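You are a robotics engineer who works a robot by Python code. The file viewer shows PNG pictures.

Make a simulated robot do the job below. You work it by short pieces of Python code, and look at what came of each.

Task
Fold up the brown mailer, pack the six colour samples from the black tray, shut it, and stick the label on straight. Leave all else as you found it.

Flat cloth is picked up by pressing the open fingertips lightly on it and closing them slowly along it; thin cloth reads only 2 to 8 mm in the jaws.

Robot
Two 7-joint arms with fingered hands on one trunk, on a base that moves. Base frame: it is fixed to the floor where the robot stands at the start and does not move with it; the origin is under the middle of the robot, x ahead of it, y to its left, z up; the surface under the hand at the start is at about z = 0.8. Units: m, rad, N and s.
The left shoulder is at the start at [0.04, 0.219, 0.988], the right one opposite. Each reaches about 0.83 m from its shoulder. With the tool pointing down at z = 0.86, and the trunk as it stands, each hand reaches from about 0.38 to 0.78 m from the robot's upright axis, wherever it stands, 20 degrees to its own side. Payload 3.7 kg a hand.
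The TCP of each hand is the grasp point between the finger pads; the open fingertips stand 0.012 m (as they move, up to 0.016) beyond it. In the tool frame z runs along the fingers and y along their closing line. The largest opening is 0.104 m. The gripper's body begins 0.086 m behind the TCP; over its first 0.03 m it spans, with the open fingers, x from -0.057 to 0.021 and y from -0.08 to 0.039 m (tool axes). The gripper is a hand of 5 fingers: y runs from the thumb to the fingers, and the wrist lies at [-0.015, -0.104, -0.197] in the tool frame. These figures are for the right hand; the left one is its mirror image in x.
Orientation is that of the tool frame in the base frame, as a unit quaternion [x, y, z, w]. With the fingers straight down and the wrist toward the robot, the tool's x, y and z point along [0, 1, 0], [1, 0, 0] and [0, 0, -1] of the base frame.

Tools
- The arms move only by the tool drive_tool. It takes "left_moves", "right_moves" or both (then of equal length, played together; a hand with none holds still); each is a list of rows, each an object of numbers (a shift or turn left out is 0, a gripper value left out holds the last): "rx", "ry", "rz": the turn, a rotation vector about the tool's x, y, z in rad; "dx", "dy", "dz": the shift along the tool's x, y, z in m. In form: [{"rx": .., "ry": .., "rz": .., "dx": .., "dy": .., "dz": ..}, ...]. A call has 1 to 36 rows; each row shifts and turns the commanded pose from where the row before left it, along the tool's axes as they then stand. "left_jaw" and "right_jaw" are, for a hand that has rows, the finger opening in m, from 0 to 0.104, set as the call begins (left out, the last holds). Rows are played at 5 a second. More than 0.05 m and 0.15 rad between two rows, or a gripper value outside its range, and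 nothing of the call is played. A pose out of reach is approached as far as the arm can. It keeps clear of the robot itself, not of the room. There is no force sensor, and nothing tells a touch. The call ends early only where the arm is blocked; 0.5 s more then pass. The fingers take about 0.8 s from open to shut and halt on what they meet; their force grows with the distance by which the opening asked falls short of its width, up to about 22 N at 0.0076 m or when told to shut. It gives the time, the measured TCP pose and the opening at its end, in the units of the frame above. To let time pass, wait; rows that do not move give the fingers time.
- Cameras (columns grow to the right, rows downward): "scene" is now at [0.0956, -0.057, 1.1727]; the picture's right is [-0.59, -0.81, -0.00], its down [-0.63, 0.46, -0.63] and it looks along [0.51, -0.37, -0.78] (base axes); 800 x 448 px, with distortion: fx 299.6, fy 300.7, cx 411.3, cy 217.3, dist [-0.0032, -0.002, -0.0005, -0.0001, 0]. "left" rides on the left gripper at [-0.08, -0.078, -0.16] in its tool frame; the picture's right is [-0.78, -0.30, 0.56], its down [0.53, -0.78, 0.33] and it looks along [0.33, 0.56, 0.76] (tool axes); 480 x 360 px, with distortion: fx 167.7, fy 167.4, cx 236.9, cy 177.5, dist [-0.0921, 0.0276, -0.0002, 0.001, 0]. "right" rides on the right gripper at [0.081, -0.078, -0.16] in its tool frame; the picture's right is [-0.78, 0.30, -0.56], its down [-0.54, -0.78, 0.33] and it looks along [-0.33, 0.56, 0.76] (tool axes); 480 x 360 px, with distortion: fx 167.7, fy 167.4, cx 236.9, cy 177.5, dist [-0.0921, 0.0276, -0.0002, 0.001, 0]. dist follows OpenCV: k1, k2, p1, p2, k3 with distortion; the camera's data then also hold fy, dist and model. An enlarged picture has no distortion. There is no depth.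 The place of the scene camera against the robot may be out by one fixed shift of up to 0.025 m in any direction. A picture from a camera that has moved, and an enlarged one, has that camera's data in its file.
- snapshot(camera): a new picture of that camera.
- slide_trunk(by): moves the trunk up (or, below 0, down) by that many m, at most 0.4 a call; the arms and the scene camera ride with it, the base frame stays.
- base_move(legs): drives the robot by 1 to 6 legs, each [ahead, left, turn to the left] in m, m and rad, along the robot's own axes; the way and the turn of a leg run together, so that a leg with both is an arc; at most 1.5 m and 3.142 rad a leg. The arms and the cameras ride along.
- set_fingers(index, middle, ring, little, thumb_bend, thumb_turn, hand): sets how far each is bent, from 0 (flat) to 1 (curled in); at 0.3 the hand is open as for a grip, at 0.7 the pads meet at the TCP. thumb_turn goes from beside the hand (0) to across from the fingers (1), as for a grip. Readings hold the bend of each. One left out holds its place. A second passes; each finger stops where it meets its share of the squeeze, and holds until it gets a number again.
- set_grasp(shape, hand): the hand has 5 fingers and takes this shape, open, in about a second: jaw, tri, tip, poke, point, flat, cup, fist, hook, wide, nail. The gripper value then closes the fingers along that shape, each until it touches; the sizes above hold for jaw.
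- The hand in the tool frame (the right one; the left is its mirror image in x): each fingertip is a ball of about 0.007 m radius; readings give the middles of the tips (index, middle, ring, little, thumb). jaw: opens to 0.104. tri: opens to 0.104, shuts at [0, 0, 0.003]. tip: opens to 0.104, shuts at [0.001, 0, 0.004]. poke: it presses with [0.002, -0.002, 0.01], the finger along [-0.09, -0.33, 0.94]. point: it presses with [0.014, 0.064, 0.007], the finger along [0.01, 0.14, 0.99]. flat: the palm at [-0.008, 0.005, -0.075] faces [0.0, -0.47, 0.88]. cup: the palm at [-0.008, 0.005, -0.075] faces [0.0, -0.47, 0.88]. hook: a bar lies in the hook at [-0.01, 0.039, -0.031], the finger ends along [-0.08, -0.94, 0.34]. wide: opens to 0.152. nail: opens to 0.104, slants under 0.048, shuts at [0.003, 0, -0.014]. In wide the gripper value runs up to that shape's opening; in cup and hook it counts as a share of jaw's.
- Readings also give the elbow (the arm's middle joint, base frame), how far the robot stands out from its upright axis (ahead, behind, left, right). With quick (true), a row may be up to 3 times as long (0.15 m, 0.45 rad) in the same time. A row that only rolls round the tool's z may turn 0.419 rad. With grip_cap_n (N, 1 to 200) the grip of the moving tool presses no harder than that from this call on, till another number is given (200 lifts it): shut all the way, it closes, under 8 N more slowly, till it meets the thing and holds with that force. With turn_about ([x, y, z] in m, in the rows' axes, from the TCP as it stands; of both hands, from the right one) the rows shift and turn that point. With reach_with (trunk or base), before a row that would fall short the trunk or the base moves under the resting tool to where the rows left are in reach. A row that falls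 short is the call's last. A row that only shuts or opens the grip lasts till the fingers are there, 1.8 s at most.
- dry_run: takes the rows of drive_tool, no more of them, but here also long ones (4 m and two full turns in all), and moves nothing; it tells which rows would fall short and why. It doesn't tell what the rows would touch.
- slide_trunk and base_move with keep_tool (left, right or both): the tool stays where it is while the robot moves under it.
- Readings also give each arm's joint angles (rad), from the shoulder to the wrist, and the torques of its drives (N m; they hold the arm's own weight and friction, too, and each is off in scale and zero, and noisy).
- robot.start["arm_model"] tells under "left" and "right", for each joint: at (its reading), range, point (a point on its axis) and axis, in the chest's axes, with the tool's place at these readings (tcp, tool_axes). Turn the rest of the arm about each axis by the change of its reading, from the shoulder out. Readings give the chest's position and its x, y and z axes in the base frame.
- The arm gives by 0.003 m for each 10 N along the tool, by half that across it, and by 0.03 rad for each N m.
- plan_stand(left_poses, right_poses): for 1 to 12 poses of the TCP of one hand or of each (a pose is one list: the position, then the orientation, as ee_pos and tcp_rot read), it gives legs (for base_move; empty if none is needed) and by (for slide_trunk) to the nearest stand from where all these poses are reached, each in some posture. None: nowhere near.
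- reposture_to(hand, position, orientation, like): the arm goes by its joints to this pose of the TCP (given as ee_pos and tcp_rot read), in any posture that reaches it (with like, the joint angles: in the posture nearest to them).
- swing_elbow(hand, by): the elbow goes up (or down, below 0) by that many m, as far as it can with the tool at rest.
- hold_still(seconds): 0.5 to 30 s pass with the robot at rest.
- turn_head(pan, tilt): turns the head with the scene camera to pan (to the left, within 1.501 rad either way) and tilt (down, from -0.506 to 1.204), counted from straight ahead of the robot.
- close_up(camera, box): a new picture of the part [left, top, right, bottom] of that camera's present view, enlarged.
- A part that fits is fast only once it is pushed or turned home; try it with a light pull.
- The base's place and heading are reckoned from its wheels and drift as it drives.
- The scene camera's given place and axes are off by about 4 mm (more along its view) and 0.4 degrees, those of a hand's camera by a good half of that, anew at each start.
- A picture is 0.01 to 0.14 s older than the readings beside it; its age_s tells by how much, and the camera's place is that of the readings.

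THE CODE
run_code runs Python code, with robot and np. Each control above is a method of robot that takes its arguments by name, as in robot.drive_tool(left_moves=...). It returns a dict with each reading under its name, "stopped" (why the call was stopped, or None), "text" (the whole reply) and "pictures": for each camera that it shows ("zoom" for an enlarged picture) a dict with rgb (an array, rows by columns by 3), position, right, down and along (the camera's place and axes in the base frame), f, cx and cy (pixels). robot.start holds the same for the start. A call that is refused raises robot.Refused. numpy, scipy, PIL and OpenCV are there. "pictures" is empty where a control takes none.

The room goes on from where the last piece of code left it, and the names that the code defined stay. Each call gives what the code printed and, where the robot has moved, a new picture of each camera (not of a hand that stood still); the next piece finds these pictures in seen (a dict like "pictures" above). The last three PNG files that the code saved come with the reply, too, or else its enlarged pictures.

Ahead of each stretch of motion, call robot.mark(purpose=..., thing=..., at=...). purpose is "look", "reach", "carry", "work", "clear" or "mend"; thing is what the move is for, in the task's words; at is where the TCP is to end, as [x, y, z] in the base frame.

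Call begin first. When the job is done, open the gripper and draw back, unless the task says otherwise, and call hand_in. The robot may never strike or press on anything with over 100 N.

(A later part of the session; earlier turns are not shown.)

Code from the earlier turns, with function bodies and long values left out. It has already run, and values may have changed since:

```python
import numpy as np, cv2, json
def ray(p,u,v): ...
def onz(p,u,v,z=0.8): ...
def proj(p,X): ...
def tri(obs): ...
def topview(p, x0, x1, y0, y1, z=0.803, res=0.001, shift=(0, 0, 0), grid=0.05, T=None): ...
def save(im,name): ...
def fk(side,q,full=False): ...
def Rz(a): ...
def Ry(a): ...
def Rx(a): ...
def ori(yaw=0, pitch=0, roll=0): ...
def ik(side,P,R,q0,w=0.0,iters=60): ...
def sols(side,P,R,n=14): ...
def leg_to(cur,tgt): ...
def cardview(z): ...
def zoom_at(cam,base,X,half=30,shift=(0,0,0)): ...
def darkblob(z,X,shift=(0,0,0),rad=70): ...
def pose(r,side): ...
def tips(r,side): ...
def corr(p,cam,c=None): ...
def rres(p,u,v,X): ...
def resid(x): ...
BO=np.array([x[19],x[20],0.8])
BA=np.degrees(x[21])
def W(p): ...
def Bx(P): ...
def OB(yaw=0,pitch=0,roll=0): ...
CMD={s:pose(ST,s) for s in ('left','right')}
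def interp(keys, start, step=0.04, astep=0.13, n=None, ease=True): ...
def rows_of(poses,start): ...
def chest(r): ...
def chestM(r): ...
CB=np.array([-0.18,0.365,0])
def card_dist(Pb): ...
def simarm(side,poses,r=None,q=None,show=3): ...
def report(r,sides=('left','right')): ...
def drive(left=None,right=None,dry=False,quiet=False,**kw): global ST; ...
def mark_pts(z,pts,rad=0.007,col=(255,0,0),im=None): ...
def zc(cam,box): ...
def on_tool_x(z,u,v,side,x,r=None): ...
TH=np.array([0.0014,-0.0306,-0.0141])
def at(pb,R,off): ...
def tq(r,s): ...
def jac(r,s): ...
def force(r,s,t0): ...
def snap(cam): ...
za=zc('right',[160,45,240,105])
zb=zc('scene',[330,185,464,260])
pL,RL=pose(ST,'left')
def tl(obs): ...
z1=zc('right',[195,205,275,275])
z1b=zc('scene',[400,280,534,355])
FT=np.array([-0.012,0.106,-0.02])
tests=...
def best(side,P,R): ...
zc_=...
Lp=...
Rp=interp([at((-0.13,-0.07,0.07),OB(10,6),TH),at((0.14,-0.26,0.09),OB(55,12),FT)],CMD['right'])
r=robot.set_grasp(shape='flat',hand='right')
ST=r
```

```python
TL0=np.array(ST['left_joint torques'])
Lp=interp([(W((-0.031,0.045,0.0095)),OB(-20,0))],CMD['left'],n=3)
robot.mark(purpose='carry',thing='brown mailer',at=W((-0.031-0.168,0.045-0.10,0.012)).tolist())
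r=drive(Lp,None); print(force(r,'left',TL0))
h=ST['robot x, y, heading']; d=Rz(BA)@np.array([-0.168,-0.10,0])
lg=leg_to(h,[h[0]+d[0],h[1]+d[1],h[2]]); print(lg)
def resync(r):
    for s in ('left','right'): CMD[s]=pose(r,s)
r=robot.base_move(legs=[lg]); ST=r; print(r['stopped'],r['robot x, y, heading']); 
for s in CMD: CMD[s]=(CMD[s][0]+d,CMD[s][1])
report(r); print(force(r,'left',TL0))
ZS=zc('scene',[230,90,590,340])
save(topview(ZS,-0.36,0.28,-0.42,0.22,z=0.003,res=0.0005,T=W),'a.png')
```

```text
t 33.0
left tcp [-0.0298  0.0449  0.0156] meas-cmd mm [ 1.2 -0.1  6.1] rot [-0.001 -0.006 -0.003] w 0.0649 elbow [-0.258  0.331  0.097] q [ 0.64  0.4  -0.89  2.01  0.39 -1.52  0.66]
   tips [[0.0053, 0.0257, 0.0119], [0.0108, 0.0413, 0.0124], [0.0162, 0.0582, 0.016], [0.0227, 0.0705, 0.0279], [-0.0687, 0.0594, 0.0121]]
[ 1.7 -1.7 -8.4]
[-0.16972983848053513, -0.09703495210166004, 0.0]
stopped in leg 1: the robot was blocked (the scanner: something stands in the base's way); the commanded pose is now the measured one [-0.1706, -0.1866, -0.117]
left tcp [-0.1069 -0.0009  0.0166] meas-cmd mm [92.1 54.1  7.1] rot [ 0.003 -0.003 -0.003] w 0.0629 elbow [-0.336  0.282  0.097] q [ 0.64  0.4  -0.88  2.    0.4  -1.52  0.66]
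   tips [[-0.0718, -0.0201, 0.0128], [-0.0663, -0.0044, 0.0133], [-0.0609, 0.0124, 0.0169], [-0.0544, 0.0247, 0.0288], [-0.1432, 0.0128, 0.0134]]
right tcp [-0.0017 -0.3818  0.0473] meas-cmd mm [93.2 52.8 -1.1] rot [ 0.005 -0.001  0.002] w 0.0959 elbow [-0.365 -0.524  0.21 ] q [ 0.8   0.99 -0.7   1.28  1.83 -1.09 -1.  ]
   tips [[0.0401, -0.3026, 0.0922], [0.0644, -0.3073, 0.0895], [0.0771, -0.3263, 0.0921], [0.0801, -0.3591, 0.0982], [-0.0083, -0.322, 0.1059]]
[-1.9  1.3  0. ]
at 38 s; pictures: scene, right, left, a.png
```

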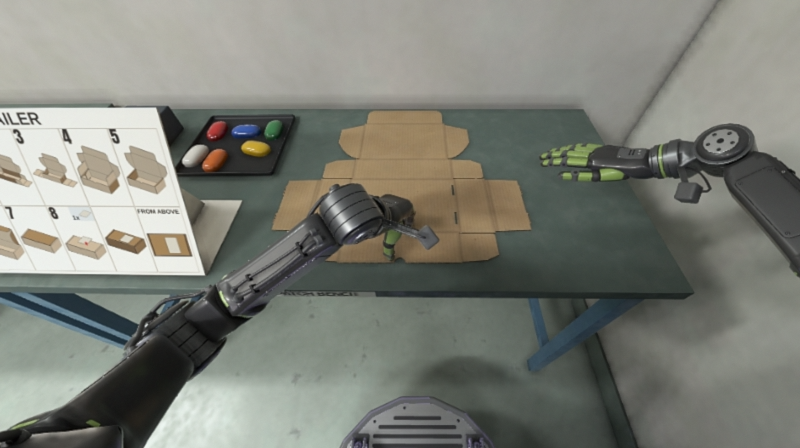

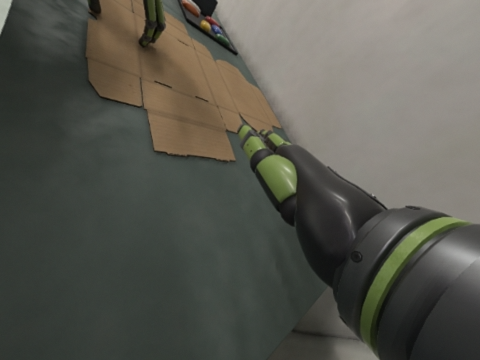

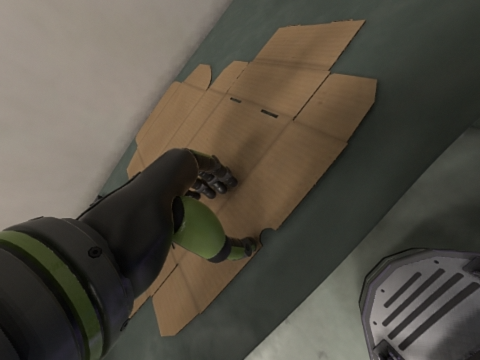

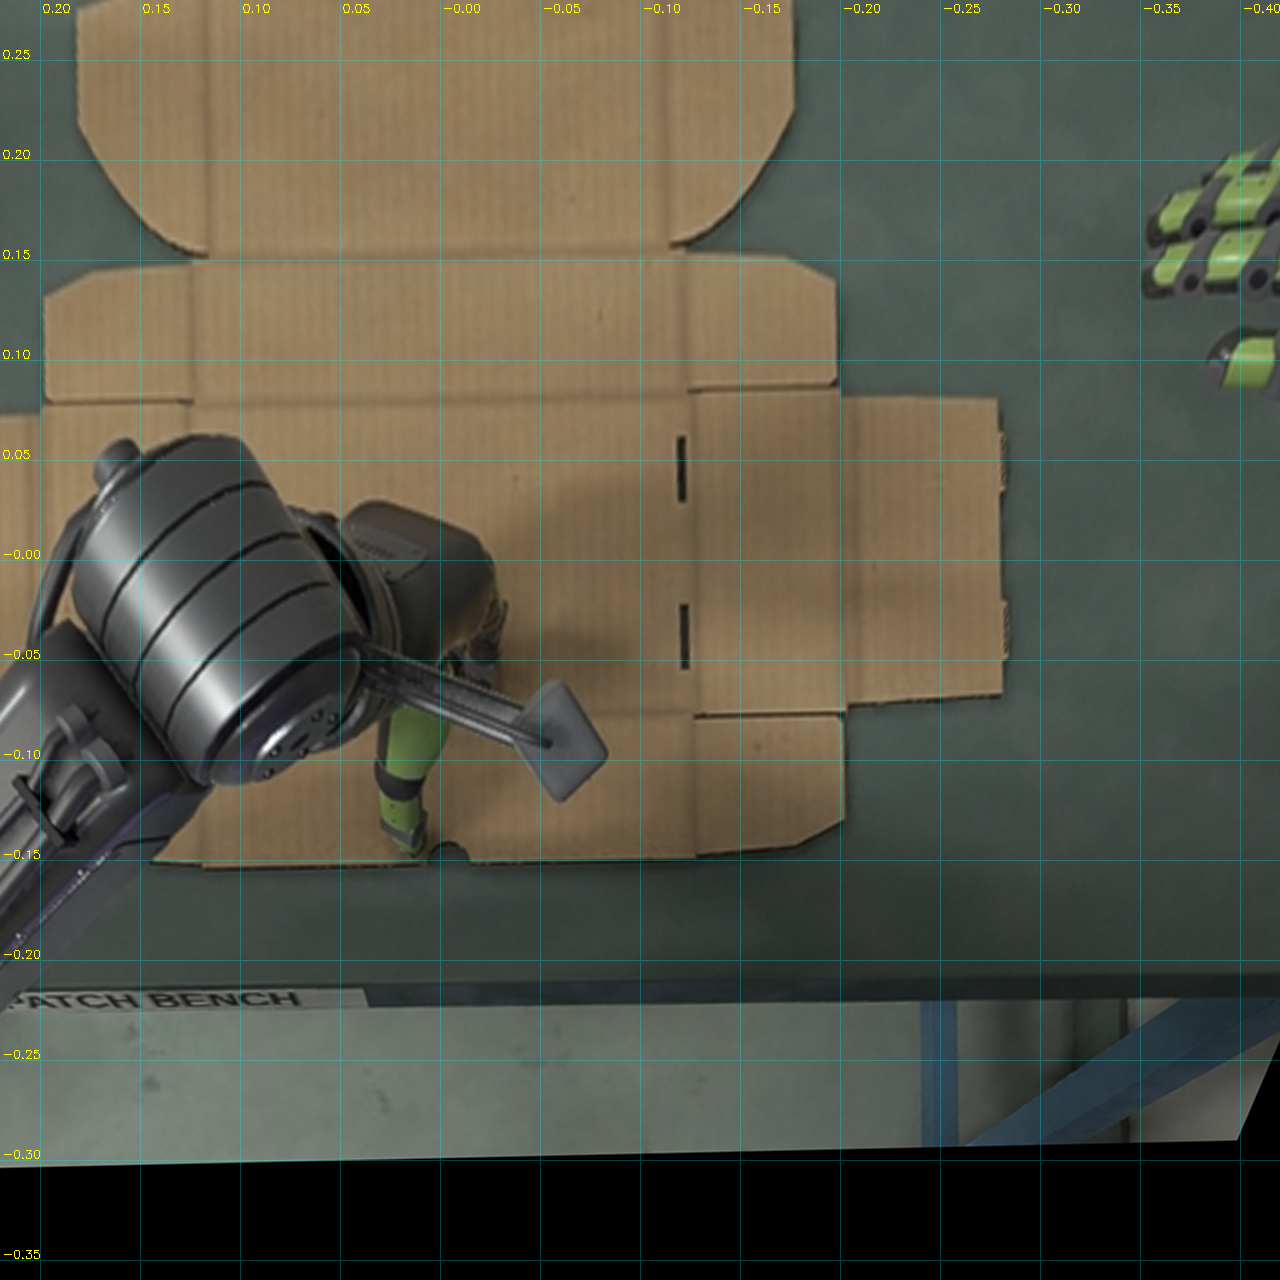

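```python
resync(ST); print(ST['stands out'])
robot.mark(purpose='look',thing='what stopped the base',at=list(ST['left_ee_pos']))
r=robot.turn_head(pan=-1.5,tilt=0.95); ST=r
PR=corr(r['pictures']['scene'],'scene')
save(topview(PR,-1.6,0.4,-1.3,0.5,z=0.0,res=0.002,grid=0.2),'a.png')
```

```text
[0.644, 0.365, 0.401, 0.552]
Traceback (most recent call last):
  File "code31", line 5, in <module>
    PR=corr(r['pictures']['scene'],'scene')
            ~~~~~~~~~~~~~^^^^^^^^^
KeyError: 'scene'
at 40 s; pictures: scene
```

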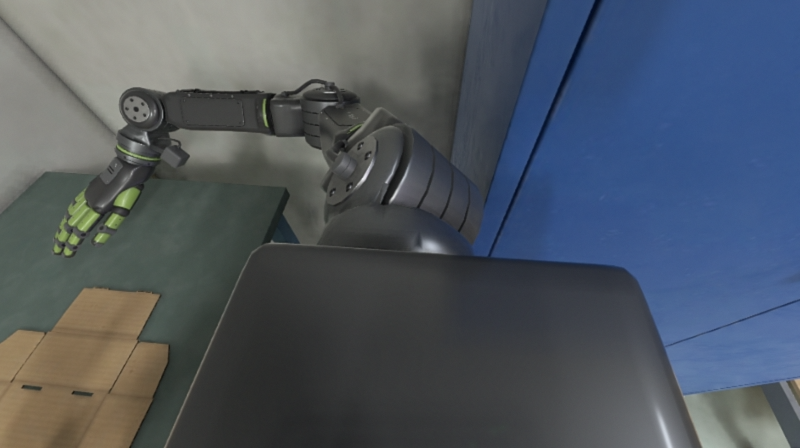

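```python
PR=snap('scene')
def vline(obs):
    A=[];b=[]
    for p,u,v in obs:
        o,d=ray(p,u,v); n=np.array([-d[1],d[0]]); n/=np.linalg.norm(n); A.append(n); b.append(n@o[:2])
    return np.linalg.lstsq(np.array(A),np.array(b),rcond=None)[0]
for nm,uv in dict(cab_bottom1=(690,393),cab_bottom2=(795,380)).items(): print(nm,Bx(onz(PR,*uv,0.0)),Bx(onz(PR,*uv,0.1)))
for uv in [(12,0),(115,140),(470,0),(450,170),(548,0),(600,0),(490,255),(665,346),(799,301)]:
    o,d=ray(PR,*uv); db=d@Rz(BA); ob=Bx(o); print(uv,ob.round(3),'az',np.degrees(np.arctan2(db[1],db[0])).round(1),'at U=.385',(ob+db*(0.385-ob[0])/db[0]).round(2),'at U=-.97',(ob+db*(-0.97-ob[0])/db[0]).round(2))
print('robot',Bx([-0.1706,-0.1866,0.8]))
tests={'back0':((0.22,-0.17,0.008),ori(60,15),FT),'back1':((0.02,-0.15,0.13),ori(90,30),FT),'front':((-0.135,-0.07,-0.01),ori(20,25),TH),'front90':((-0.135,-0.11,-0.01),ori(80,25),TH),
'frontflat':((-0.125,-0.09,-0.01),ori(90,40),FT),'frontflat2':((-0.07,-0.09,0.06),ori(90,20),FT),
'side0':((-0.062,-0.265,-0.01),ori(70,25),TH),'side1':((-0.02,-0.135,0.14),ori(90,20),TH),'pinch':((0,-0.12,0.03),ori(90,0),np.zeros(3)),'hold':((-0.03,-0.04,0.01),ori(20,0),np.zeros(3)),'hold45':((-0.03,-0.04,0.01),ori(45,0),np.zeros(3))}
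for D in (0.40,):
  for zc_ in (1.128,1.22):
    print('D',D,zc_)
    for nm,(p,R,off) in tests.items():
        P=np.array([p[0]+D,p[1],p[2]+0.8-zc_])-R@off; b=best('right',P,R)
        print('  ',nm,'err %.3f marg %.2f'%(b[2],-b[1]),b[3].round(2),b[4][3].round(2),'wrist',b[4][5].round(2))
```

```text
cab_bottom1 [-1.581  -0.3428 -0.8   ] [-1.5011 -0.3263 -0.7   ]
cab_bottom2 [-2.0177 -0.4253 -0.8   ] [-1.9047 -0.4025 -0.7   ]
(12, 0) [-0.53  -0.125  0.516] az -35.3 at U=.385 [ 0.38 -0.77  0.27] at U=-.97 [-0.97  0.19  0.63]
(115, 140) [-0.53  -0.125  0.516] az -32.8 at U=.385 [ 0.39 -0.72 -0.05] at U=-.97 [-0.97  0.16  0.79]
(470, 0) [-0.53  -0.125  0.516] az -93.9 at U=.385 [ 0.38 13.3   5.  ] at U=-.97 [-0.97 -6.57 -1.64]
(450, 170) [-0.53  -0.125  0.516] az -94.7 at U=.385 [ 0.38 11.   11.73] at U=-.97 [-0.97 -5.47 -4.87]
(548, 0) [-0.53  -0.125  0.516] az -105.7 at U=.385 [0.38 3.12 1.58] at U=-.97 [-0.97 -1.69  0.01]
(600, 0) [-0.53  -0.125  0.516] az -112.8 at U=.385 [0.38 2.06 1.22] at U=-.97 [-0.97 -1.17  0.18]
(490, 255) [-0.53  -0.125  0.516] az -113.2 at U=.385 [0.38 2.01 4.3 ] at U=-.97 [-0.97 -1.15 -1.3 ]
(665, 346) [-0.53  -0.125  0.516] az -159.3 at U=.385 [0.38 0.22 1.7 ] at U=-.97 [-0.97 -0.29 -0.05]
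(799, 301) [-0.53  -0.125  0.516] az -159.4 at U=.385 [0.38 0.22 1.22] at U=-.97 [-0.97 -0.29  0.18]
robot [-0.5593 -0.0465  0.    ]
D 0.4 1.128
   back0 err 0.000 marg 1.05 [ 0.73  0.76 -0.76  1.17  1.8  -0.96 -1.15] [ 0.21 -0.43 -0.17] wrist [ 0.5  -0.39 -0.2 ]
   back1 err 0.000 marg 0.57 [ 0.52  1.05 -0.61  1.57  2.29 -1.3  -1.48] [ 0.14 -0.49 -0.13] wrist [ 0.42 -0.42 -0.15]
   front err 0.000 marg 0.04 [ 0.46  0.79 -1.59  2.47 -0.6  -1.36  1.35] [ 0.14 -0.43 -0.21] wrist [ 0.13 -0.13 -0.2 ]
   front90 err 0.000 marg 0.26 [ 0.25  1.09 -0.91  2.25  1.57 -0.51 -0.87] [ 0.09 -0.49 -0.15] wrist [ 0.26 -0.25 -0.2 ]
   frontflat err 0.000 marg 0.51 [-0.24  0.5   0.    1.67  1.84 -1.49 -1.71] [-0.01 -0.37 -0.27] wrist [ 0.28 -0.37 -0.34]
   frontflat2 err 0.000 marg 0.52 [ 0.84  1.3  -1.34  1.99  2.29 -0.77 -1.5 ] [ 0.12 -0.52 -0.06] wrist [ 0.33 -0.35 -0.17]
   side0 err 0.000 marg 0.60 [-0.18  0.67  0.18  1.92  1.69 -1.3  -1.18] [ 0.01 -0.42 -0.24] wrist [ 0.3  -0.41 -0.2 ]
   side1 err 0.000 marg 0.51 [ 0.86  0.95 -0.81  2.    1.94 -1.1  -0.79] [ 0.2  -0.47 -0.12] wrist [ 0.4  -0.27 -0.04]
   pinch err 0.000 marg 0.62 [ 1.24  0.91 -1.48  1.89  1.74 -0.95 -0.74] [ 0.24 -0.46 -0.07] wrist [ 0.41 -0.22 -0.1 ]
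   hold err 0.000 marg 0.25 [ 0.7   0.54 -1.16  2.27  0.35 -1.58  0.99] [ 0.23 -0.37 -0.21] wrist [ 0.28 -0.09 -0.12]
   hold45 err 0.000 marg 0.29 [ 0.64  0.62 -1.01  2.22  0.64 -1.33  0.47] [ 0.21 -0.39 -0.21] wrist [ 0.31 -0.12 -0.12]
D 0.4 1.22
   back0 err 0.000 marg 0.82 [ 0.69  0.6  -0.75  0.85  1.87 -0.94 -1.46] [ 0.22 -0.39 -0.2 ] wrist [ 0.5  -0.39 -0.3 ]
   back1 err 0.000 marg 0.63 [ 0.45  0.93 -0.67  1.37  2.23 -1.3  -1.68] [ 0.14 -0.46 -0.17] wrist [ 0.42 -0.42 -0.24]
   front err 0.000 marg 0.35 [ 0.24  0.75 -1.49  2.17 -0.79 -1.11  1.48] [ 0.1  -0.42 -0.24] wrist [ 0.13 -0.13 -0.3 ]
   front90 err 0.000 marg 0.53 [ 0.13  0.94 -0.94  1.98  1.74 -0.49 -1.27] [ 0.08 -0.46 -0.19] wrist [ 0.26 -0.25 -0.3 ]
   frontflat err 0.000 marg 0.57 [ 0.75  0.87 -2.    1.28  0.2   1.01  0.36] [ 0.18 -0.45 -0.16] wrist [ 0.28 -0.37 -0.43]
   frontflat2 err 0.000 marg 0.74 [ 0.25  1.05 -0.79  1.77  2.03 -0.91 -1.55] [ 0.1  -0.49 -0.16] wrist [ 0.33 -0.35 -0.27]
   side0 err 0.000 marg 0.78 [-0.18  0.59  0.06  1.67  1.67 -1.23 -1.46] [ 0.01 -0.4  -0.26] wrist [ 0.3  -0.41 -0.3 ]
   side1 err 0.000 marg 0.60 [ 1.01  1.02 -1.32  1.91  2.09 -0.79 -1.11] [ 0.2  -0.48 -0.09] wrist [ 0.4  -0.27 -0.13]
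   pinch err 0.000 marg 0.77 [ 1.08  0.85 -1.55  1.75  1.68 -0.81 -0.88] [ 0.24 -0.44 -0.1 ] wrist [ 0.41 -0.22 -0.19]
   hold err 0.000 marg 0.43 [ 0.46  0.53 -1.14  2.08  0.14 -1.34  0.91] [ 0.17 -0.36 -0.25] wrist [ 0.28 -0.09 -0.21]
   hold45 err 0.000 marg 0.48 [ 0.93  0.69 -1.61  2.04  0.46 -0.91  0.82] [ 0.24 -0.4  -0.15] wrist [ 0.31 -0.12 -0.21]
at 40 s; pictures: none, as the robot has not moved
```

```python
robot.mark(purpose='mend',thing='brown mailer',at=(CMD['left'][0]+[0,0,0.085]).tolist())
r=robot.slide_trunk(by=0.085); print(r['stopped'],r['stands out'],r['chest position'])
r=robot.turn_head(pan=0.0,tilt=1.0); ST=r; resync(r); report(r)
SLOT=np.array([[0.0419,0.1194],[-0.0419,0.1194],[0.0419,-0.1194],[-0.0419,-0.1194]])
def zoomX(cam,base,X,half):
    u,v=proj(base,X)[0]; H,Wd=base['rgb'].shape[:2]; hw=half*Wd/H
    return zc(cam,[max(0,u-hw),max(0,v-half),min(Wd,u+hw),min(H,v+half)])
def find_slots(cams=('scene',),guess=None,idx=range(4),zs=0.0035,tol=60):
    out=[]
    for cam in cams:
        b=snap(cam)
        for i in idx:
            X=(guess or W)((*SLOT[i],zs)); u,v=proj(b,X)[0]
            if not(10<u<b['rgb'].shape[1]-10 and 10<v<b['rgb'].shape[0]-10): continue
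            z=zoomX(cam,b,X,38 if cam=='scene' else 32); d=darkblob(z,X)
            if d is not None and d[1]<tol:
                P=Bx(onz(z,*d[0],0.8+zs)); print(cam,i,P.round(4),'px off %.0f area %d'%(d[1],d[2])); out.append((cam,i,P))
    return out
def fit_frame(obs):
    A=np.array([SLOT[i] for c,i,P in obs]); B=np.array([P[:2] for c,i,P in obs]); a=A-A.mean(0); b=B-B.mean(0)
    th=np.degrees(np.arctan2((a[:,0]*b[:,1]-a[:,1]*b[:,0]).sum(),(a*b).sum())); t=B.mean(0)-Rz(th)[:2,:2]@A.mean(0)
    print('frame',t.round(4),round(th,2),'res',np.abs(A@Rz(th)[:2,:2].T+t-B).max().round(4)); return t,th
obs=find_slots(('scene','left'))
```

```text
None [0.644, 0.305, 0.401, 0.552] [-0.1685, -0.1913, 1.2139]
left tcp [-0.1061 -0.0013  0.1005] meas-cmd mm [0. 0. 0.] rot [ 0.  0. -0.] w 0.0642 elbow [-0.338  0.286  0.183] q [ 0.64  0.4  -0.88  2.01  0.4  -1.52  0.66]
   tips [[-0.071, -0.0204, 0.0966], [-0.0655, -0.0047, 0.0972], [-0.0601, 0.0121, 0.1007], [-0.0536, 0.0244, 0.1127], [-0.1433, 0.0126, 0.0971]]
right tcp [-0.003  -0.3819  0.1334] meas-cmd mm [0. 0. 0.] rot [-0. -0.  0.] w 0.0959 elbow [-0.366 -0.522  0.298] q [ 0.8   0.99 -0.7   1.29  1.83 -1.09 -1.  ]
   tips [[0.0388, -0.3027, 0.1783], [0.0631, -0.3074, 0.1756], [0.0758, -0.3264, 0.1782], [0.0788, -0.3592, 0.1843], [-0.0096, -0.322, 0.192]]
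scene 0 [0.0425 0.1277 0.0035] px off 19 area 1751
scene 1 [-0.0531  0.1163  0.0035] px off 23 area 333
scene 2 [ 0.0445 -0.1209  0.0035] px off 6 area 622
scene 3 [-0.0395 -0.1224  0.0035] px off 8 area 726
left 2 [ 0.0454 -0.1199  0.0035] px off 6 area 743
left 3 [-0.0387 -0.1218  0.0035] px off 10 area 1236
at 43 s; pictures: scene, right, left, 102_zoom.png, 103_zoom.png, 104_zoom.png
```

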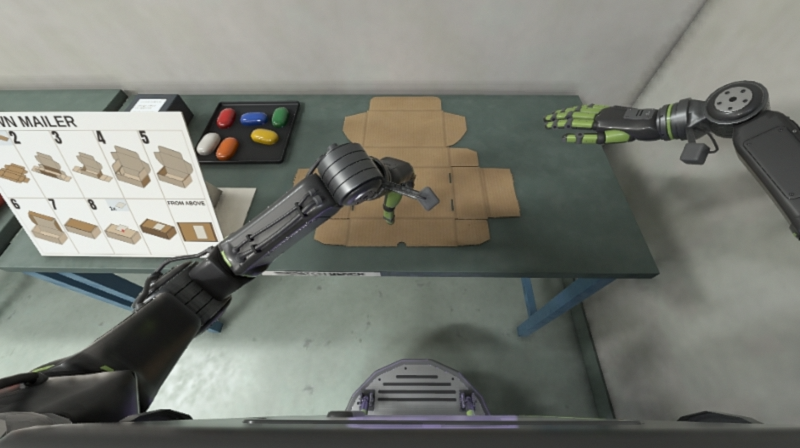

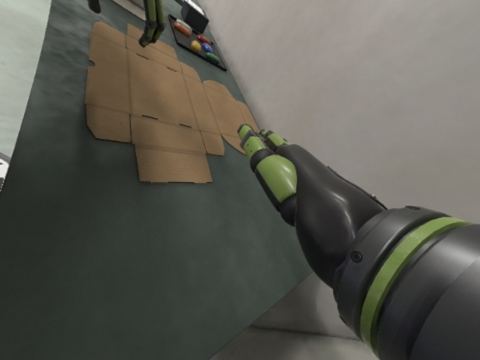

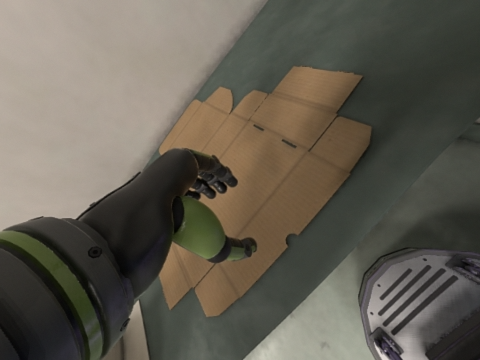

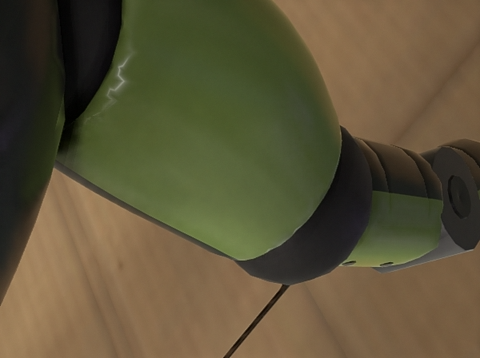

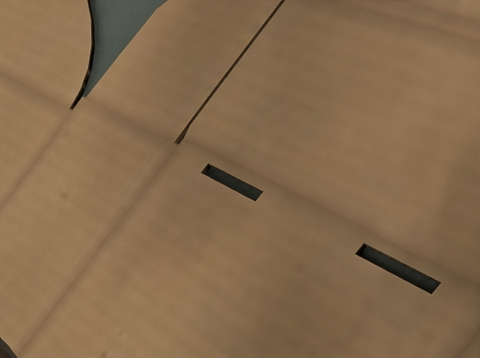

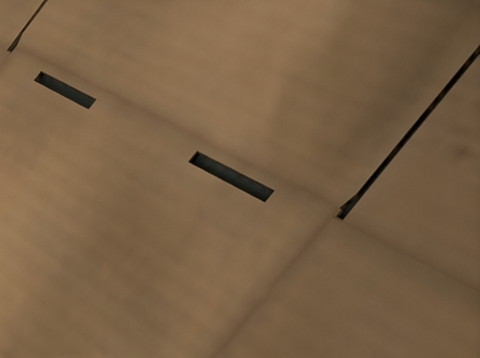

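```python
R0=OB(-22,1)
Lp=interp([(W((-0.031,0.045,0.035)),R0)],CMD['left'])+[(W((-0.031,0.045,z)),R0) for z in (0.02,0.012,0.0085,0.0085)]
Ld=interp([(W((-0.115,0.016,0.0085)),R0)],Lp[-1],step=0.017)
simarm('left',Lp+Ld+[(W((-0.2,-0.013,0.0085)),R0)],show=4)
robot.mark(purpose='reach',thing='base of the brown mailer',at=Lp[-1][0].tolist())
r=drive(Lp,None,quiet=True)
robot.mark(purpose='carry',thing='brown mailer',at=W((-0.2,-0.013,0.012)).tolist())
r=drive(Ld,None)
ZS=zc('scene',[250,80,570,300])
save(topview(ZS,-0.30,0.34,-0.40,0.24,z=0.003,res=0.0006,T=W),'a.png')
```

```text
left 0 err 0.0000 marg 0.55 elbow [-0.337  0.287  0.184] card 0.242 [ 0.64  0.41 -0.88  1.95  0.41 -1.46  0.63]
left 4 err 0.0000 marg 0.84 elbow [-0.341  0.296  0.184] card 0.222 [ 0.63  0.44 -0.87  1.62  0.48 -1.12  0.44]
left 8 err 0.0001 marg 0.84 elbow [-0.347  0.295  0.179] card 0.224 [ 0.6   0.44 -0.88  1.63  0.45 -1.1   0.46]
left 12 err 0.0000 marg 0.69 elbow [-0.375  0.301  0.164] card 0.247 [ 0.5   0.46 -0.9   1.82  0.33 -1.19  0.57]
left 15 err 0.0000 marg 0.40 elbow [-0.424  0.296  0.139] card 0.289 [ 0.31  0.45 -1.01  2.11  0.08 -1.36  0.73]
t 47.1
left tcp [-0.1114  0.0162  0.0153] meas-cmd mm [3.6 0.2 6.8] rot [-0.002  0.002 -0.004] w 0.0666 elbow [-0.386  0.301  0.158] q [ 0.47  0.47 -0.9   1.9   0.31 -1.23  0.59]
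   tips [[-0.0769, -0.0043, 0.0121], [-0.071, 0.0112, 0.0125], [-0.065, 0.0279, 0.016], [-0.0582, 0.04, 0.0279], [-0.1518, 0.031, 0.0115]]
at 47 s; pictures: scene, left, a.png
```

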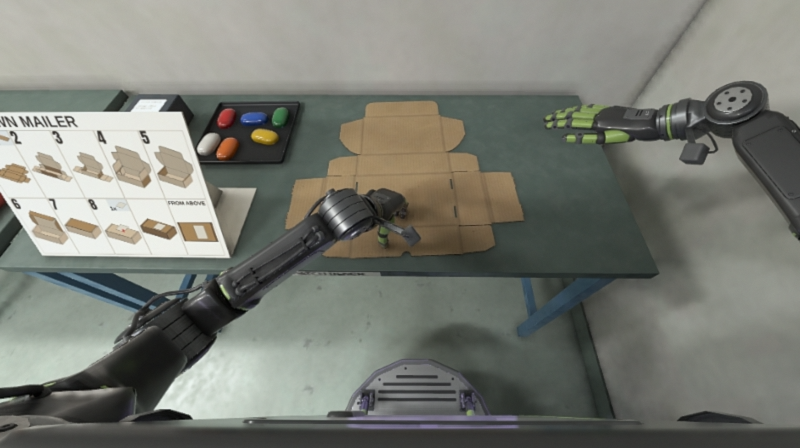

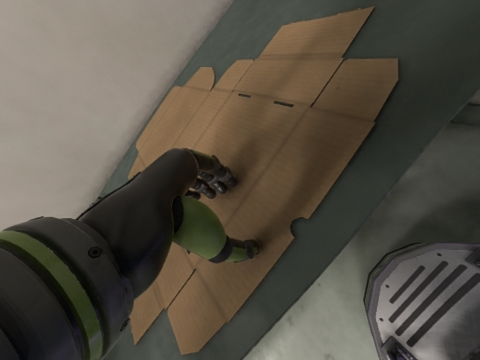

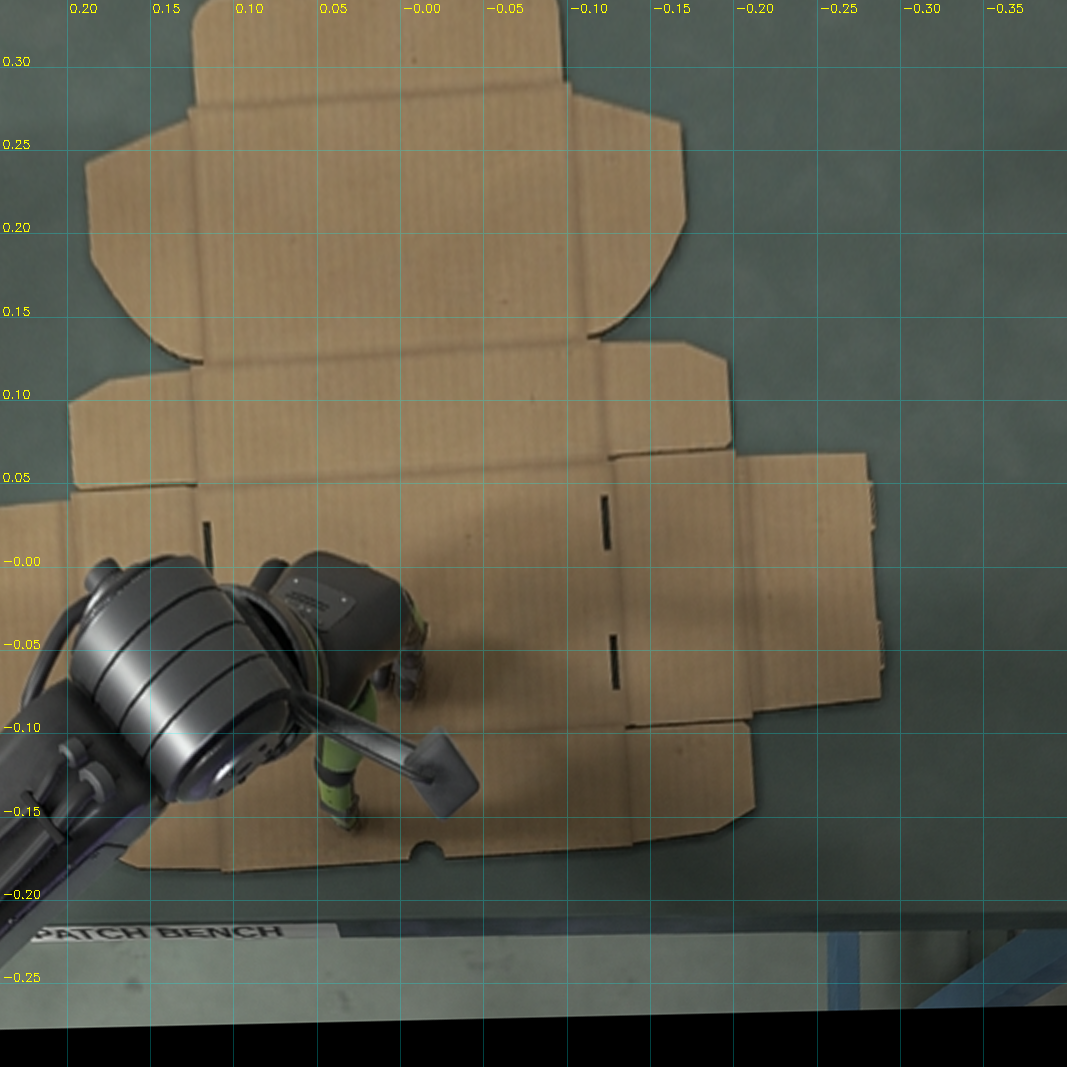

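```python
def F2(c,a): return lambda p: np.array([c[0],c[1],0])+Rz(a)@np.array(p,float)
Fa=F2((-0.023,-0.0065),3.7); Fb=F2((-0.170,-0.06),0.8)
LI=np.array([-0.0059,0.0396,0.0039]); FT=np.array([-0.01,0.0985,-0.0125])
RL=OB(-22,-10); RR_=OB(50,4)
l0=Fa((0.090,0.211,0.0)); r0=Fa((0.090,-0.24,0.0))
up=lambda p,z: np.array([p[0],p[1],z])
Lp=interp([(W((-0.105,0.025,0.04)),OB(-22,0)),at(up(l0,0.035),RL,LI),at(up(l0,0.012),RL,LI)],CMD['left'])
Rp=interp([at(up(r0,0.045),RR_,FT),at(up(r0,0.012),RR_,FT)],CMD['right'],n=len(Lp))
Lp+= [at(up(l0,0.0065),RL,LI)]; Rp+=[at(up(r0,0.0045),RR_,FT)]
simarm('left',Lp,show=4); simarm('right',Rp,show=4)
robot.mark(purpose='reach',thing='far edges of the brown mailer',at=Lp[-1][0].tolist())
r=drive(Lp,Rp)
Ll=snap('left'); Rr=snap('right')
a=zoomX('left',Ll,tips(ST,'left')[0],40); b=zoomX('right',Rr,tips(ST,'right')[1],40)
save(cv2.resize(np.hstack([a['rgb'],b['rgb']]),None,fx=1.5,fy=1.5),'a.png')
```

```text
left 0 err 0.0000 marg 0.61 elbow [-0.378  0.303  0.165] card 0.254 [ 0.49  0.47 -0.89  1.91  0.34 -1.27  0.59]
left 4 err 0.0000 marg 0.80 elbow [-0.351  0.346  0.214] card 0.181 [ 0.67  0.62 -0.77  1.64  0.73 -1.21  0.27]
left 8 err 0.0000 marg 0.87 elbow [-0.322  0.343  0.238] card 0.092 [ 0.8   0.6  -0.75  1.2   0.93 -1.13 -0.09]
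left 9 err 0.0001 marg 0.89 elbow [-0.323  0.341  0.237] card 0.091 [ 0.8   0.6  -0.75  1.19  0.93 -1.12 -0.09]
right 0 err 0.0001 marg 0.94 elbow [-0.364 -0.52   0.294] card 0.746 [ 0.79  0.98 -0.71  1.28  1.82 -1.07 -0.99]
right 4 err 0.0000 marg 1.07 elbow [-0.346 -0.494  0.269] card 0.707 [ 0.78  0.86 -0.83  1.26  1.62 -0.94 -0.84]
right 8 err 0.0000 marg 1.10 elbow [-0.333 -0.466  0.245] card 0.694 [ 0.75  0.74 -0.88  1.14  1.55 -0.85 -0.85]
right 9 err 0.0001 marg 1.08 elbow [-0.333 -0.463  0.242] card 0.695 [ 0.74  0.72 -0.88  1.11  1.55 -0.84 -0.88]
t 49.6
left tcp [0.0209 0.2312 0.0173] meas-cmd mm [1.  1.5 0.1] rot [-0.002 -0.006 -0.002] w 0.0641 elbow [-0.326  0.344  0.234] q [ 0.78  0.6  -0.73  1.21  0.92 -1.13 -0.1 ]
   tips [[0.053, 0.2112, 0.0075], [0.0602, 0.2267, 0.0074], [0.0668, 0.2432, 0.0109], [0.0756, 0.2545, 0.0223], [-0.0164, 0.2456, 0.0217]]
right tcp [ 0.0121 -0.3089 -0.0139] meas-cmd mm [ 0.1 -0.6  0.9] rot [-0.006  0.    -0.   ] w 0.0959 elbow [-0.334 -0.462  0.24 ] q [ 0.73  0.72 -0.85  1.13  1.52 -0.85 -0.86]
   tips [[0.0643, -0.2293, 0.0172], [0.0878, -0.2366, 0.0132], [0.0991, -0.2562, 0.0172], [0.0999, -0.2882, 0.027], [0.0159, -0.2423, 0.037]]
at 50 s; pictures: scene, right, left, a.png
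```

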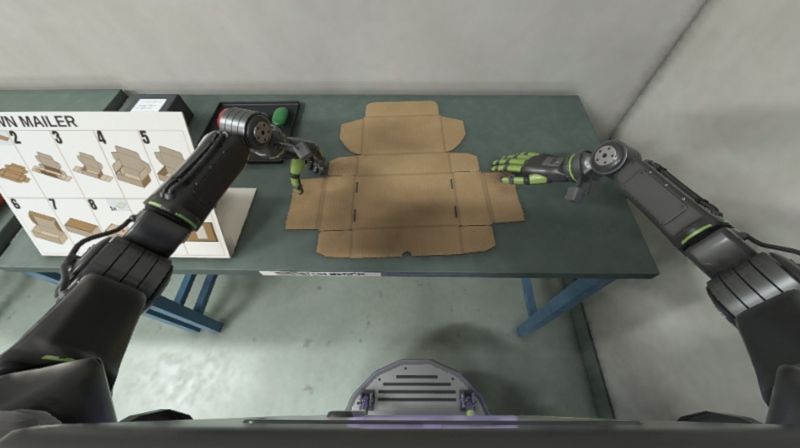

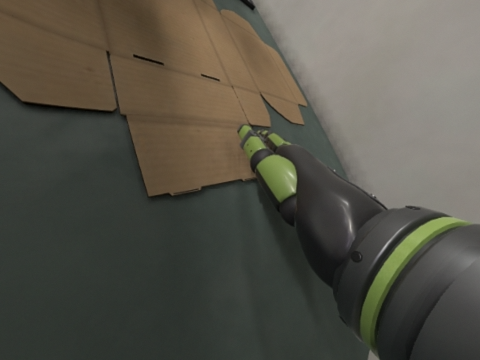

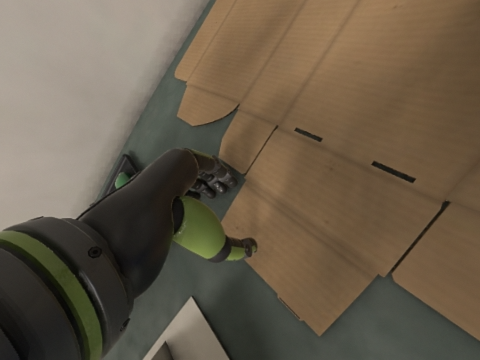

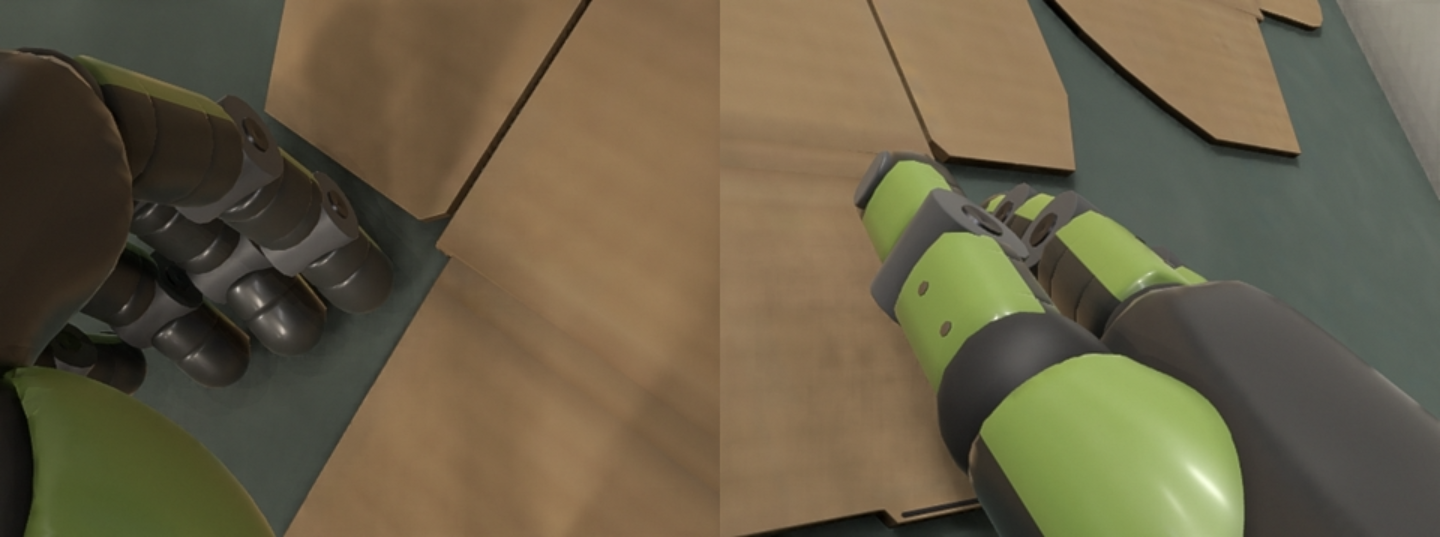

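```python
print(ST['right_fingertips'],ST['left_fingertips'])
FT=np.array(ST['right_fingertips'][1]); LI=np.array(ST['left_fingertips'][0])
RR_=OB(55,0)
print('right tips rel. middle',((np.array(ST['right_fingertips'])-FT)@RR_.T@Rz(BA)).round(4))
Lp=[at(up(l0,0.0045),RL,LI)]*2; Rp=[at(up(r0,0.008),OB(53,2),FT),at(up(r0,0.004),RR_,FT)]
l1=Fa((0.083,0.204,0)); r1=Fa((0.082,-0.24,0)); l2=Fb((0.083,0.204,0)); r2=Fb((0.082,-0.24,0))
lm=(l1+l2)/2; rm=(r1+r2)/2
Lp+=interp([at(up(l1,0.0045),RL,LI),at(up(lm,0.0045),RL,LI)],Lp[-1],n=7); Rp+=interp([at(up(r1,0.004),RR_,FT),at(up(rm,0.004),RR_,FT)],Rp[-1],n=7)
robot.mark(purpose='carry',thing='brown mailer',at=at(up(l2,0.005),RL,LI)[0].tolist())
r=drive(Lp,Rp)
ZS=zc('scene',[250,80,570,300])
save(topview(ZS,-0.30,0.34,-0.40,0.24,z=0.003,res=0.0007,T=W),'a.png')
```

```text
[[0.0111, 0.0964, -0.0249], [-0.0115, 0.1056, -0.0202], [-0.0328, 0.0981, -0.0246], [-0.054, 0.0748, -0.0359], [0.0398, 0.0567, -0.0475]] [[-0.0064, 0.0384, 0.0034], [0.0107, 0.0393, 0.0034], [0.0284, 0.0386, -0.0001], [0.0422, 0.0405, -0.012], [-0.0007, -0.0401, 0.0024]]
right tips rel. middle [[-0.0238  0.0054  0.0047]
 [ 0.      0.      0.    ]
 [ 0.0131 -0.0184  0.0044]
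 [ 0.0171 -0.0496  0.0157]
 [-0.0701 -0.0106  0.0273]]
t 51.8
left tcp [-0.0514  0.1938  0.0182] meas-cmd mm [2.3 0.1 3.7] rot [-0.007 -0.022  0.002] w 0.0651 elbow [-0.376  0.374  0.221] q [ 0.61  0.72 -0.75  1.61  0.83 -1.16  0.18]
   tips [[-0.0186, 0.1733, 0.008], [-0.0119, 0.1895, 0.0089], [-0.0054, 0.206, 0.0125], [0.0031, 0.2174, 0.024], [-0.0888, 0.2081, 0.0219]]
right tcp [-0.074  -0.3504 -0.0151] meas-cmd mm [ 1.2 -0.7  1.1] rot [ 0.002 -0.007 -0.002] w 0.0959 elbow [-0.396 -0.522  0.263] q [ 0.57  0.98 -0.86  1.44  1.59 -0.83 -0.86]
   tips [[-0.0282, -0.2655, 0.0104], [-0.005, -0.2689, 0.0055], [0.0091, -0.2891, 0.0102], [0.013, -0.3204, 0.0215], [-0.0743, -0.2813, 0.0326]]
at 52 s; pictures: scene, right, left, a.png
```

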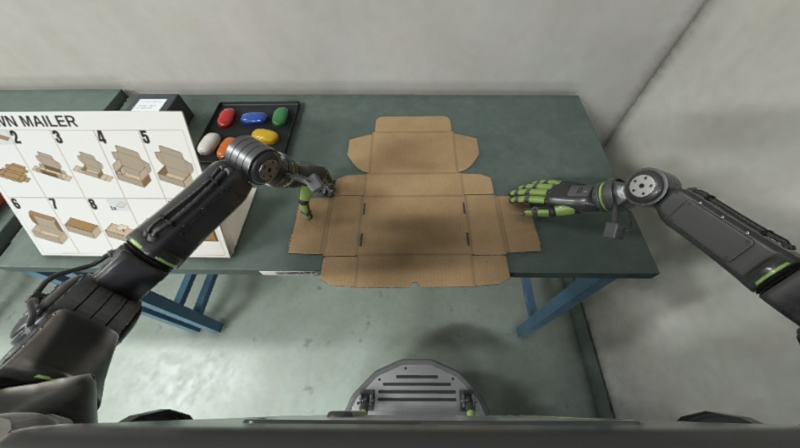

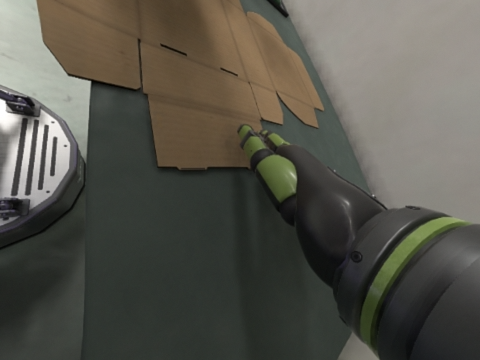

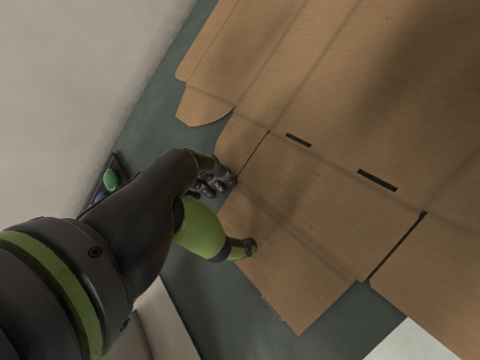

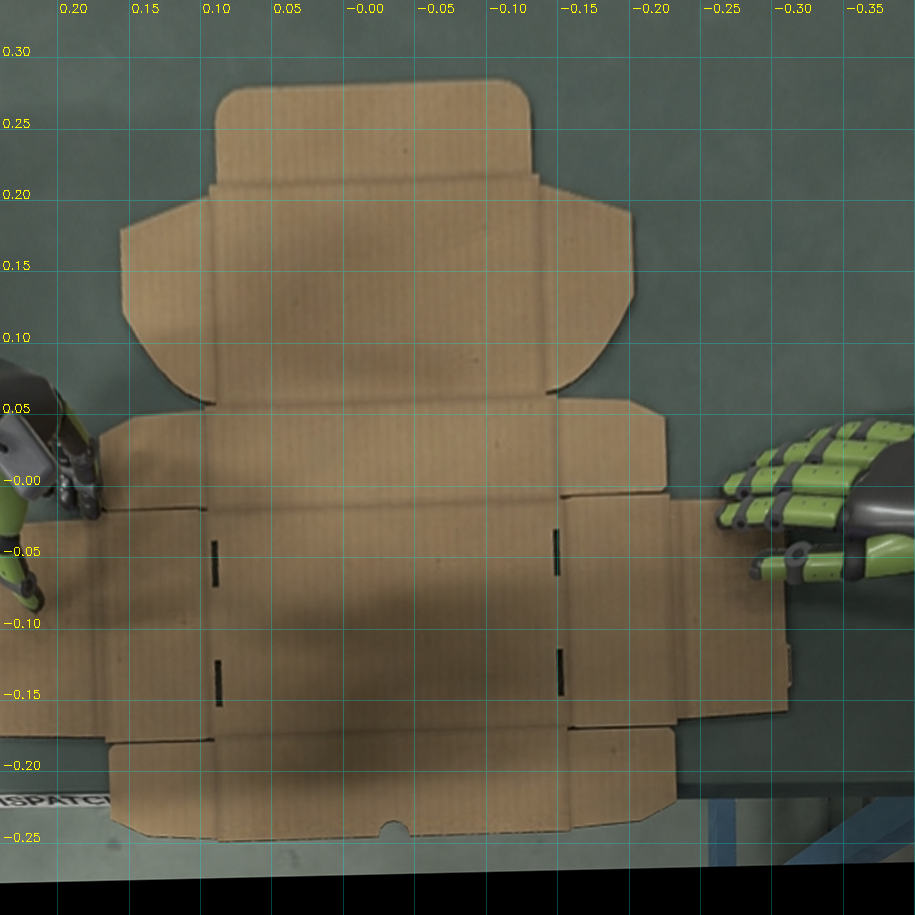

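```python
l2b=l2+[-0.003,0,0]; r2b=r2+[-0.001,0,0]
Lp=interp([at(up(l2b,0.005),RL,LI)],CMD['left'],n=6); Rp=interp([at(up(r2b,0.004),RR_,FT)],CMD['right'],n=6)
r=drive(Lp,Rp)
obs=find_slots(('scene',),guess=lambda p: W(Fb(p))); t,th=fit_frame(obs)
BO0,BA0=BO.copy(),BA
BO=W((t[0],t[1],0)); BA=BA+th
def card_dist(Pb):
    d=(np.atleast_2d(W(Pb))-BO0)@Rz(BA0)-CB; upv=np.array([np.sin(np.radians(31)),0,np.cos(np.radians(31))])
    a=np.clip(d[:,1],0,0.41); b=np.clip(d@upv,0,0.305)
    return np.linalg.norm(d-a[:,None]*np.array([0,1,0])-b[:,None]*upv,axis=1)
ZS=zc('scene',[270,110,580,340])
save(topview(ZS,-0.2,0.40,-0.34,0.34,z=0.003,res=0.0007,T=W),'a.png'); print(BO,BA,Bx([-0.1706,-0.1866,0.8]))
```

```text
t 53.5
left tcp [-0.1237  0.1662  0.0182] meas-cmd mm [1.3 1.2 3.2] rot [-0.005 -0.015  0.   ] w 0.0636 elbow [-0.413  0.391  0.215] q [ 0.46  0.8  -0.75  1.91  0.72 -1.21  0.38]
   tips [[-0.0913, 0.1468, 0.0081], [-0.0855, 0.1627, 0.0085], [-0.0777, 0.1783, 0.0122], [-0.069, 0.1897, 0.0237], [-0.161, 0.1805, 0.0222]]
right tcp [-0.1559 -0.3786 -0.0134] meas-cmd mm [-0.2  0.2  2.8] rot [ 0.002 -0.007 -0.002] w 0.0959 elbow [-0.458 -0.561  0.304] q [ 0.32  1.23 -0.81  1.68  1.7  -0.66 -0.89]
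   tips [[-0.1101, -0.2937, 0.0121], [-0.0866, -0.2982, 0.0057], [-0.0728, -0.3173, 0.0119], [-0.0689, -0.3485, 0.0232], [-0.1561, -0.3094, 0.0343]]
scene 0 [-0.1304  0.0623  0.0035] px off 6 area 908
scene 1 [-0.2099  0.0613  0.0035] px off 12 area 831
scene 2 [-0.1268 -0.1769  0.0035] px off 5 area 904
scene 3 [-0.2078 -0.178   0.0035] px off 9 area 898
frame [-0.1687 -0.0578] 0.67 res 0.0021
[ 0.2145 -0.2525  0.8   ] -7.37978403688734 [-0.3904  0.0159  0.    ]
at 53 s; pictures: scene, right, left, a.png
```

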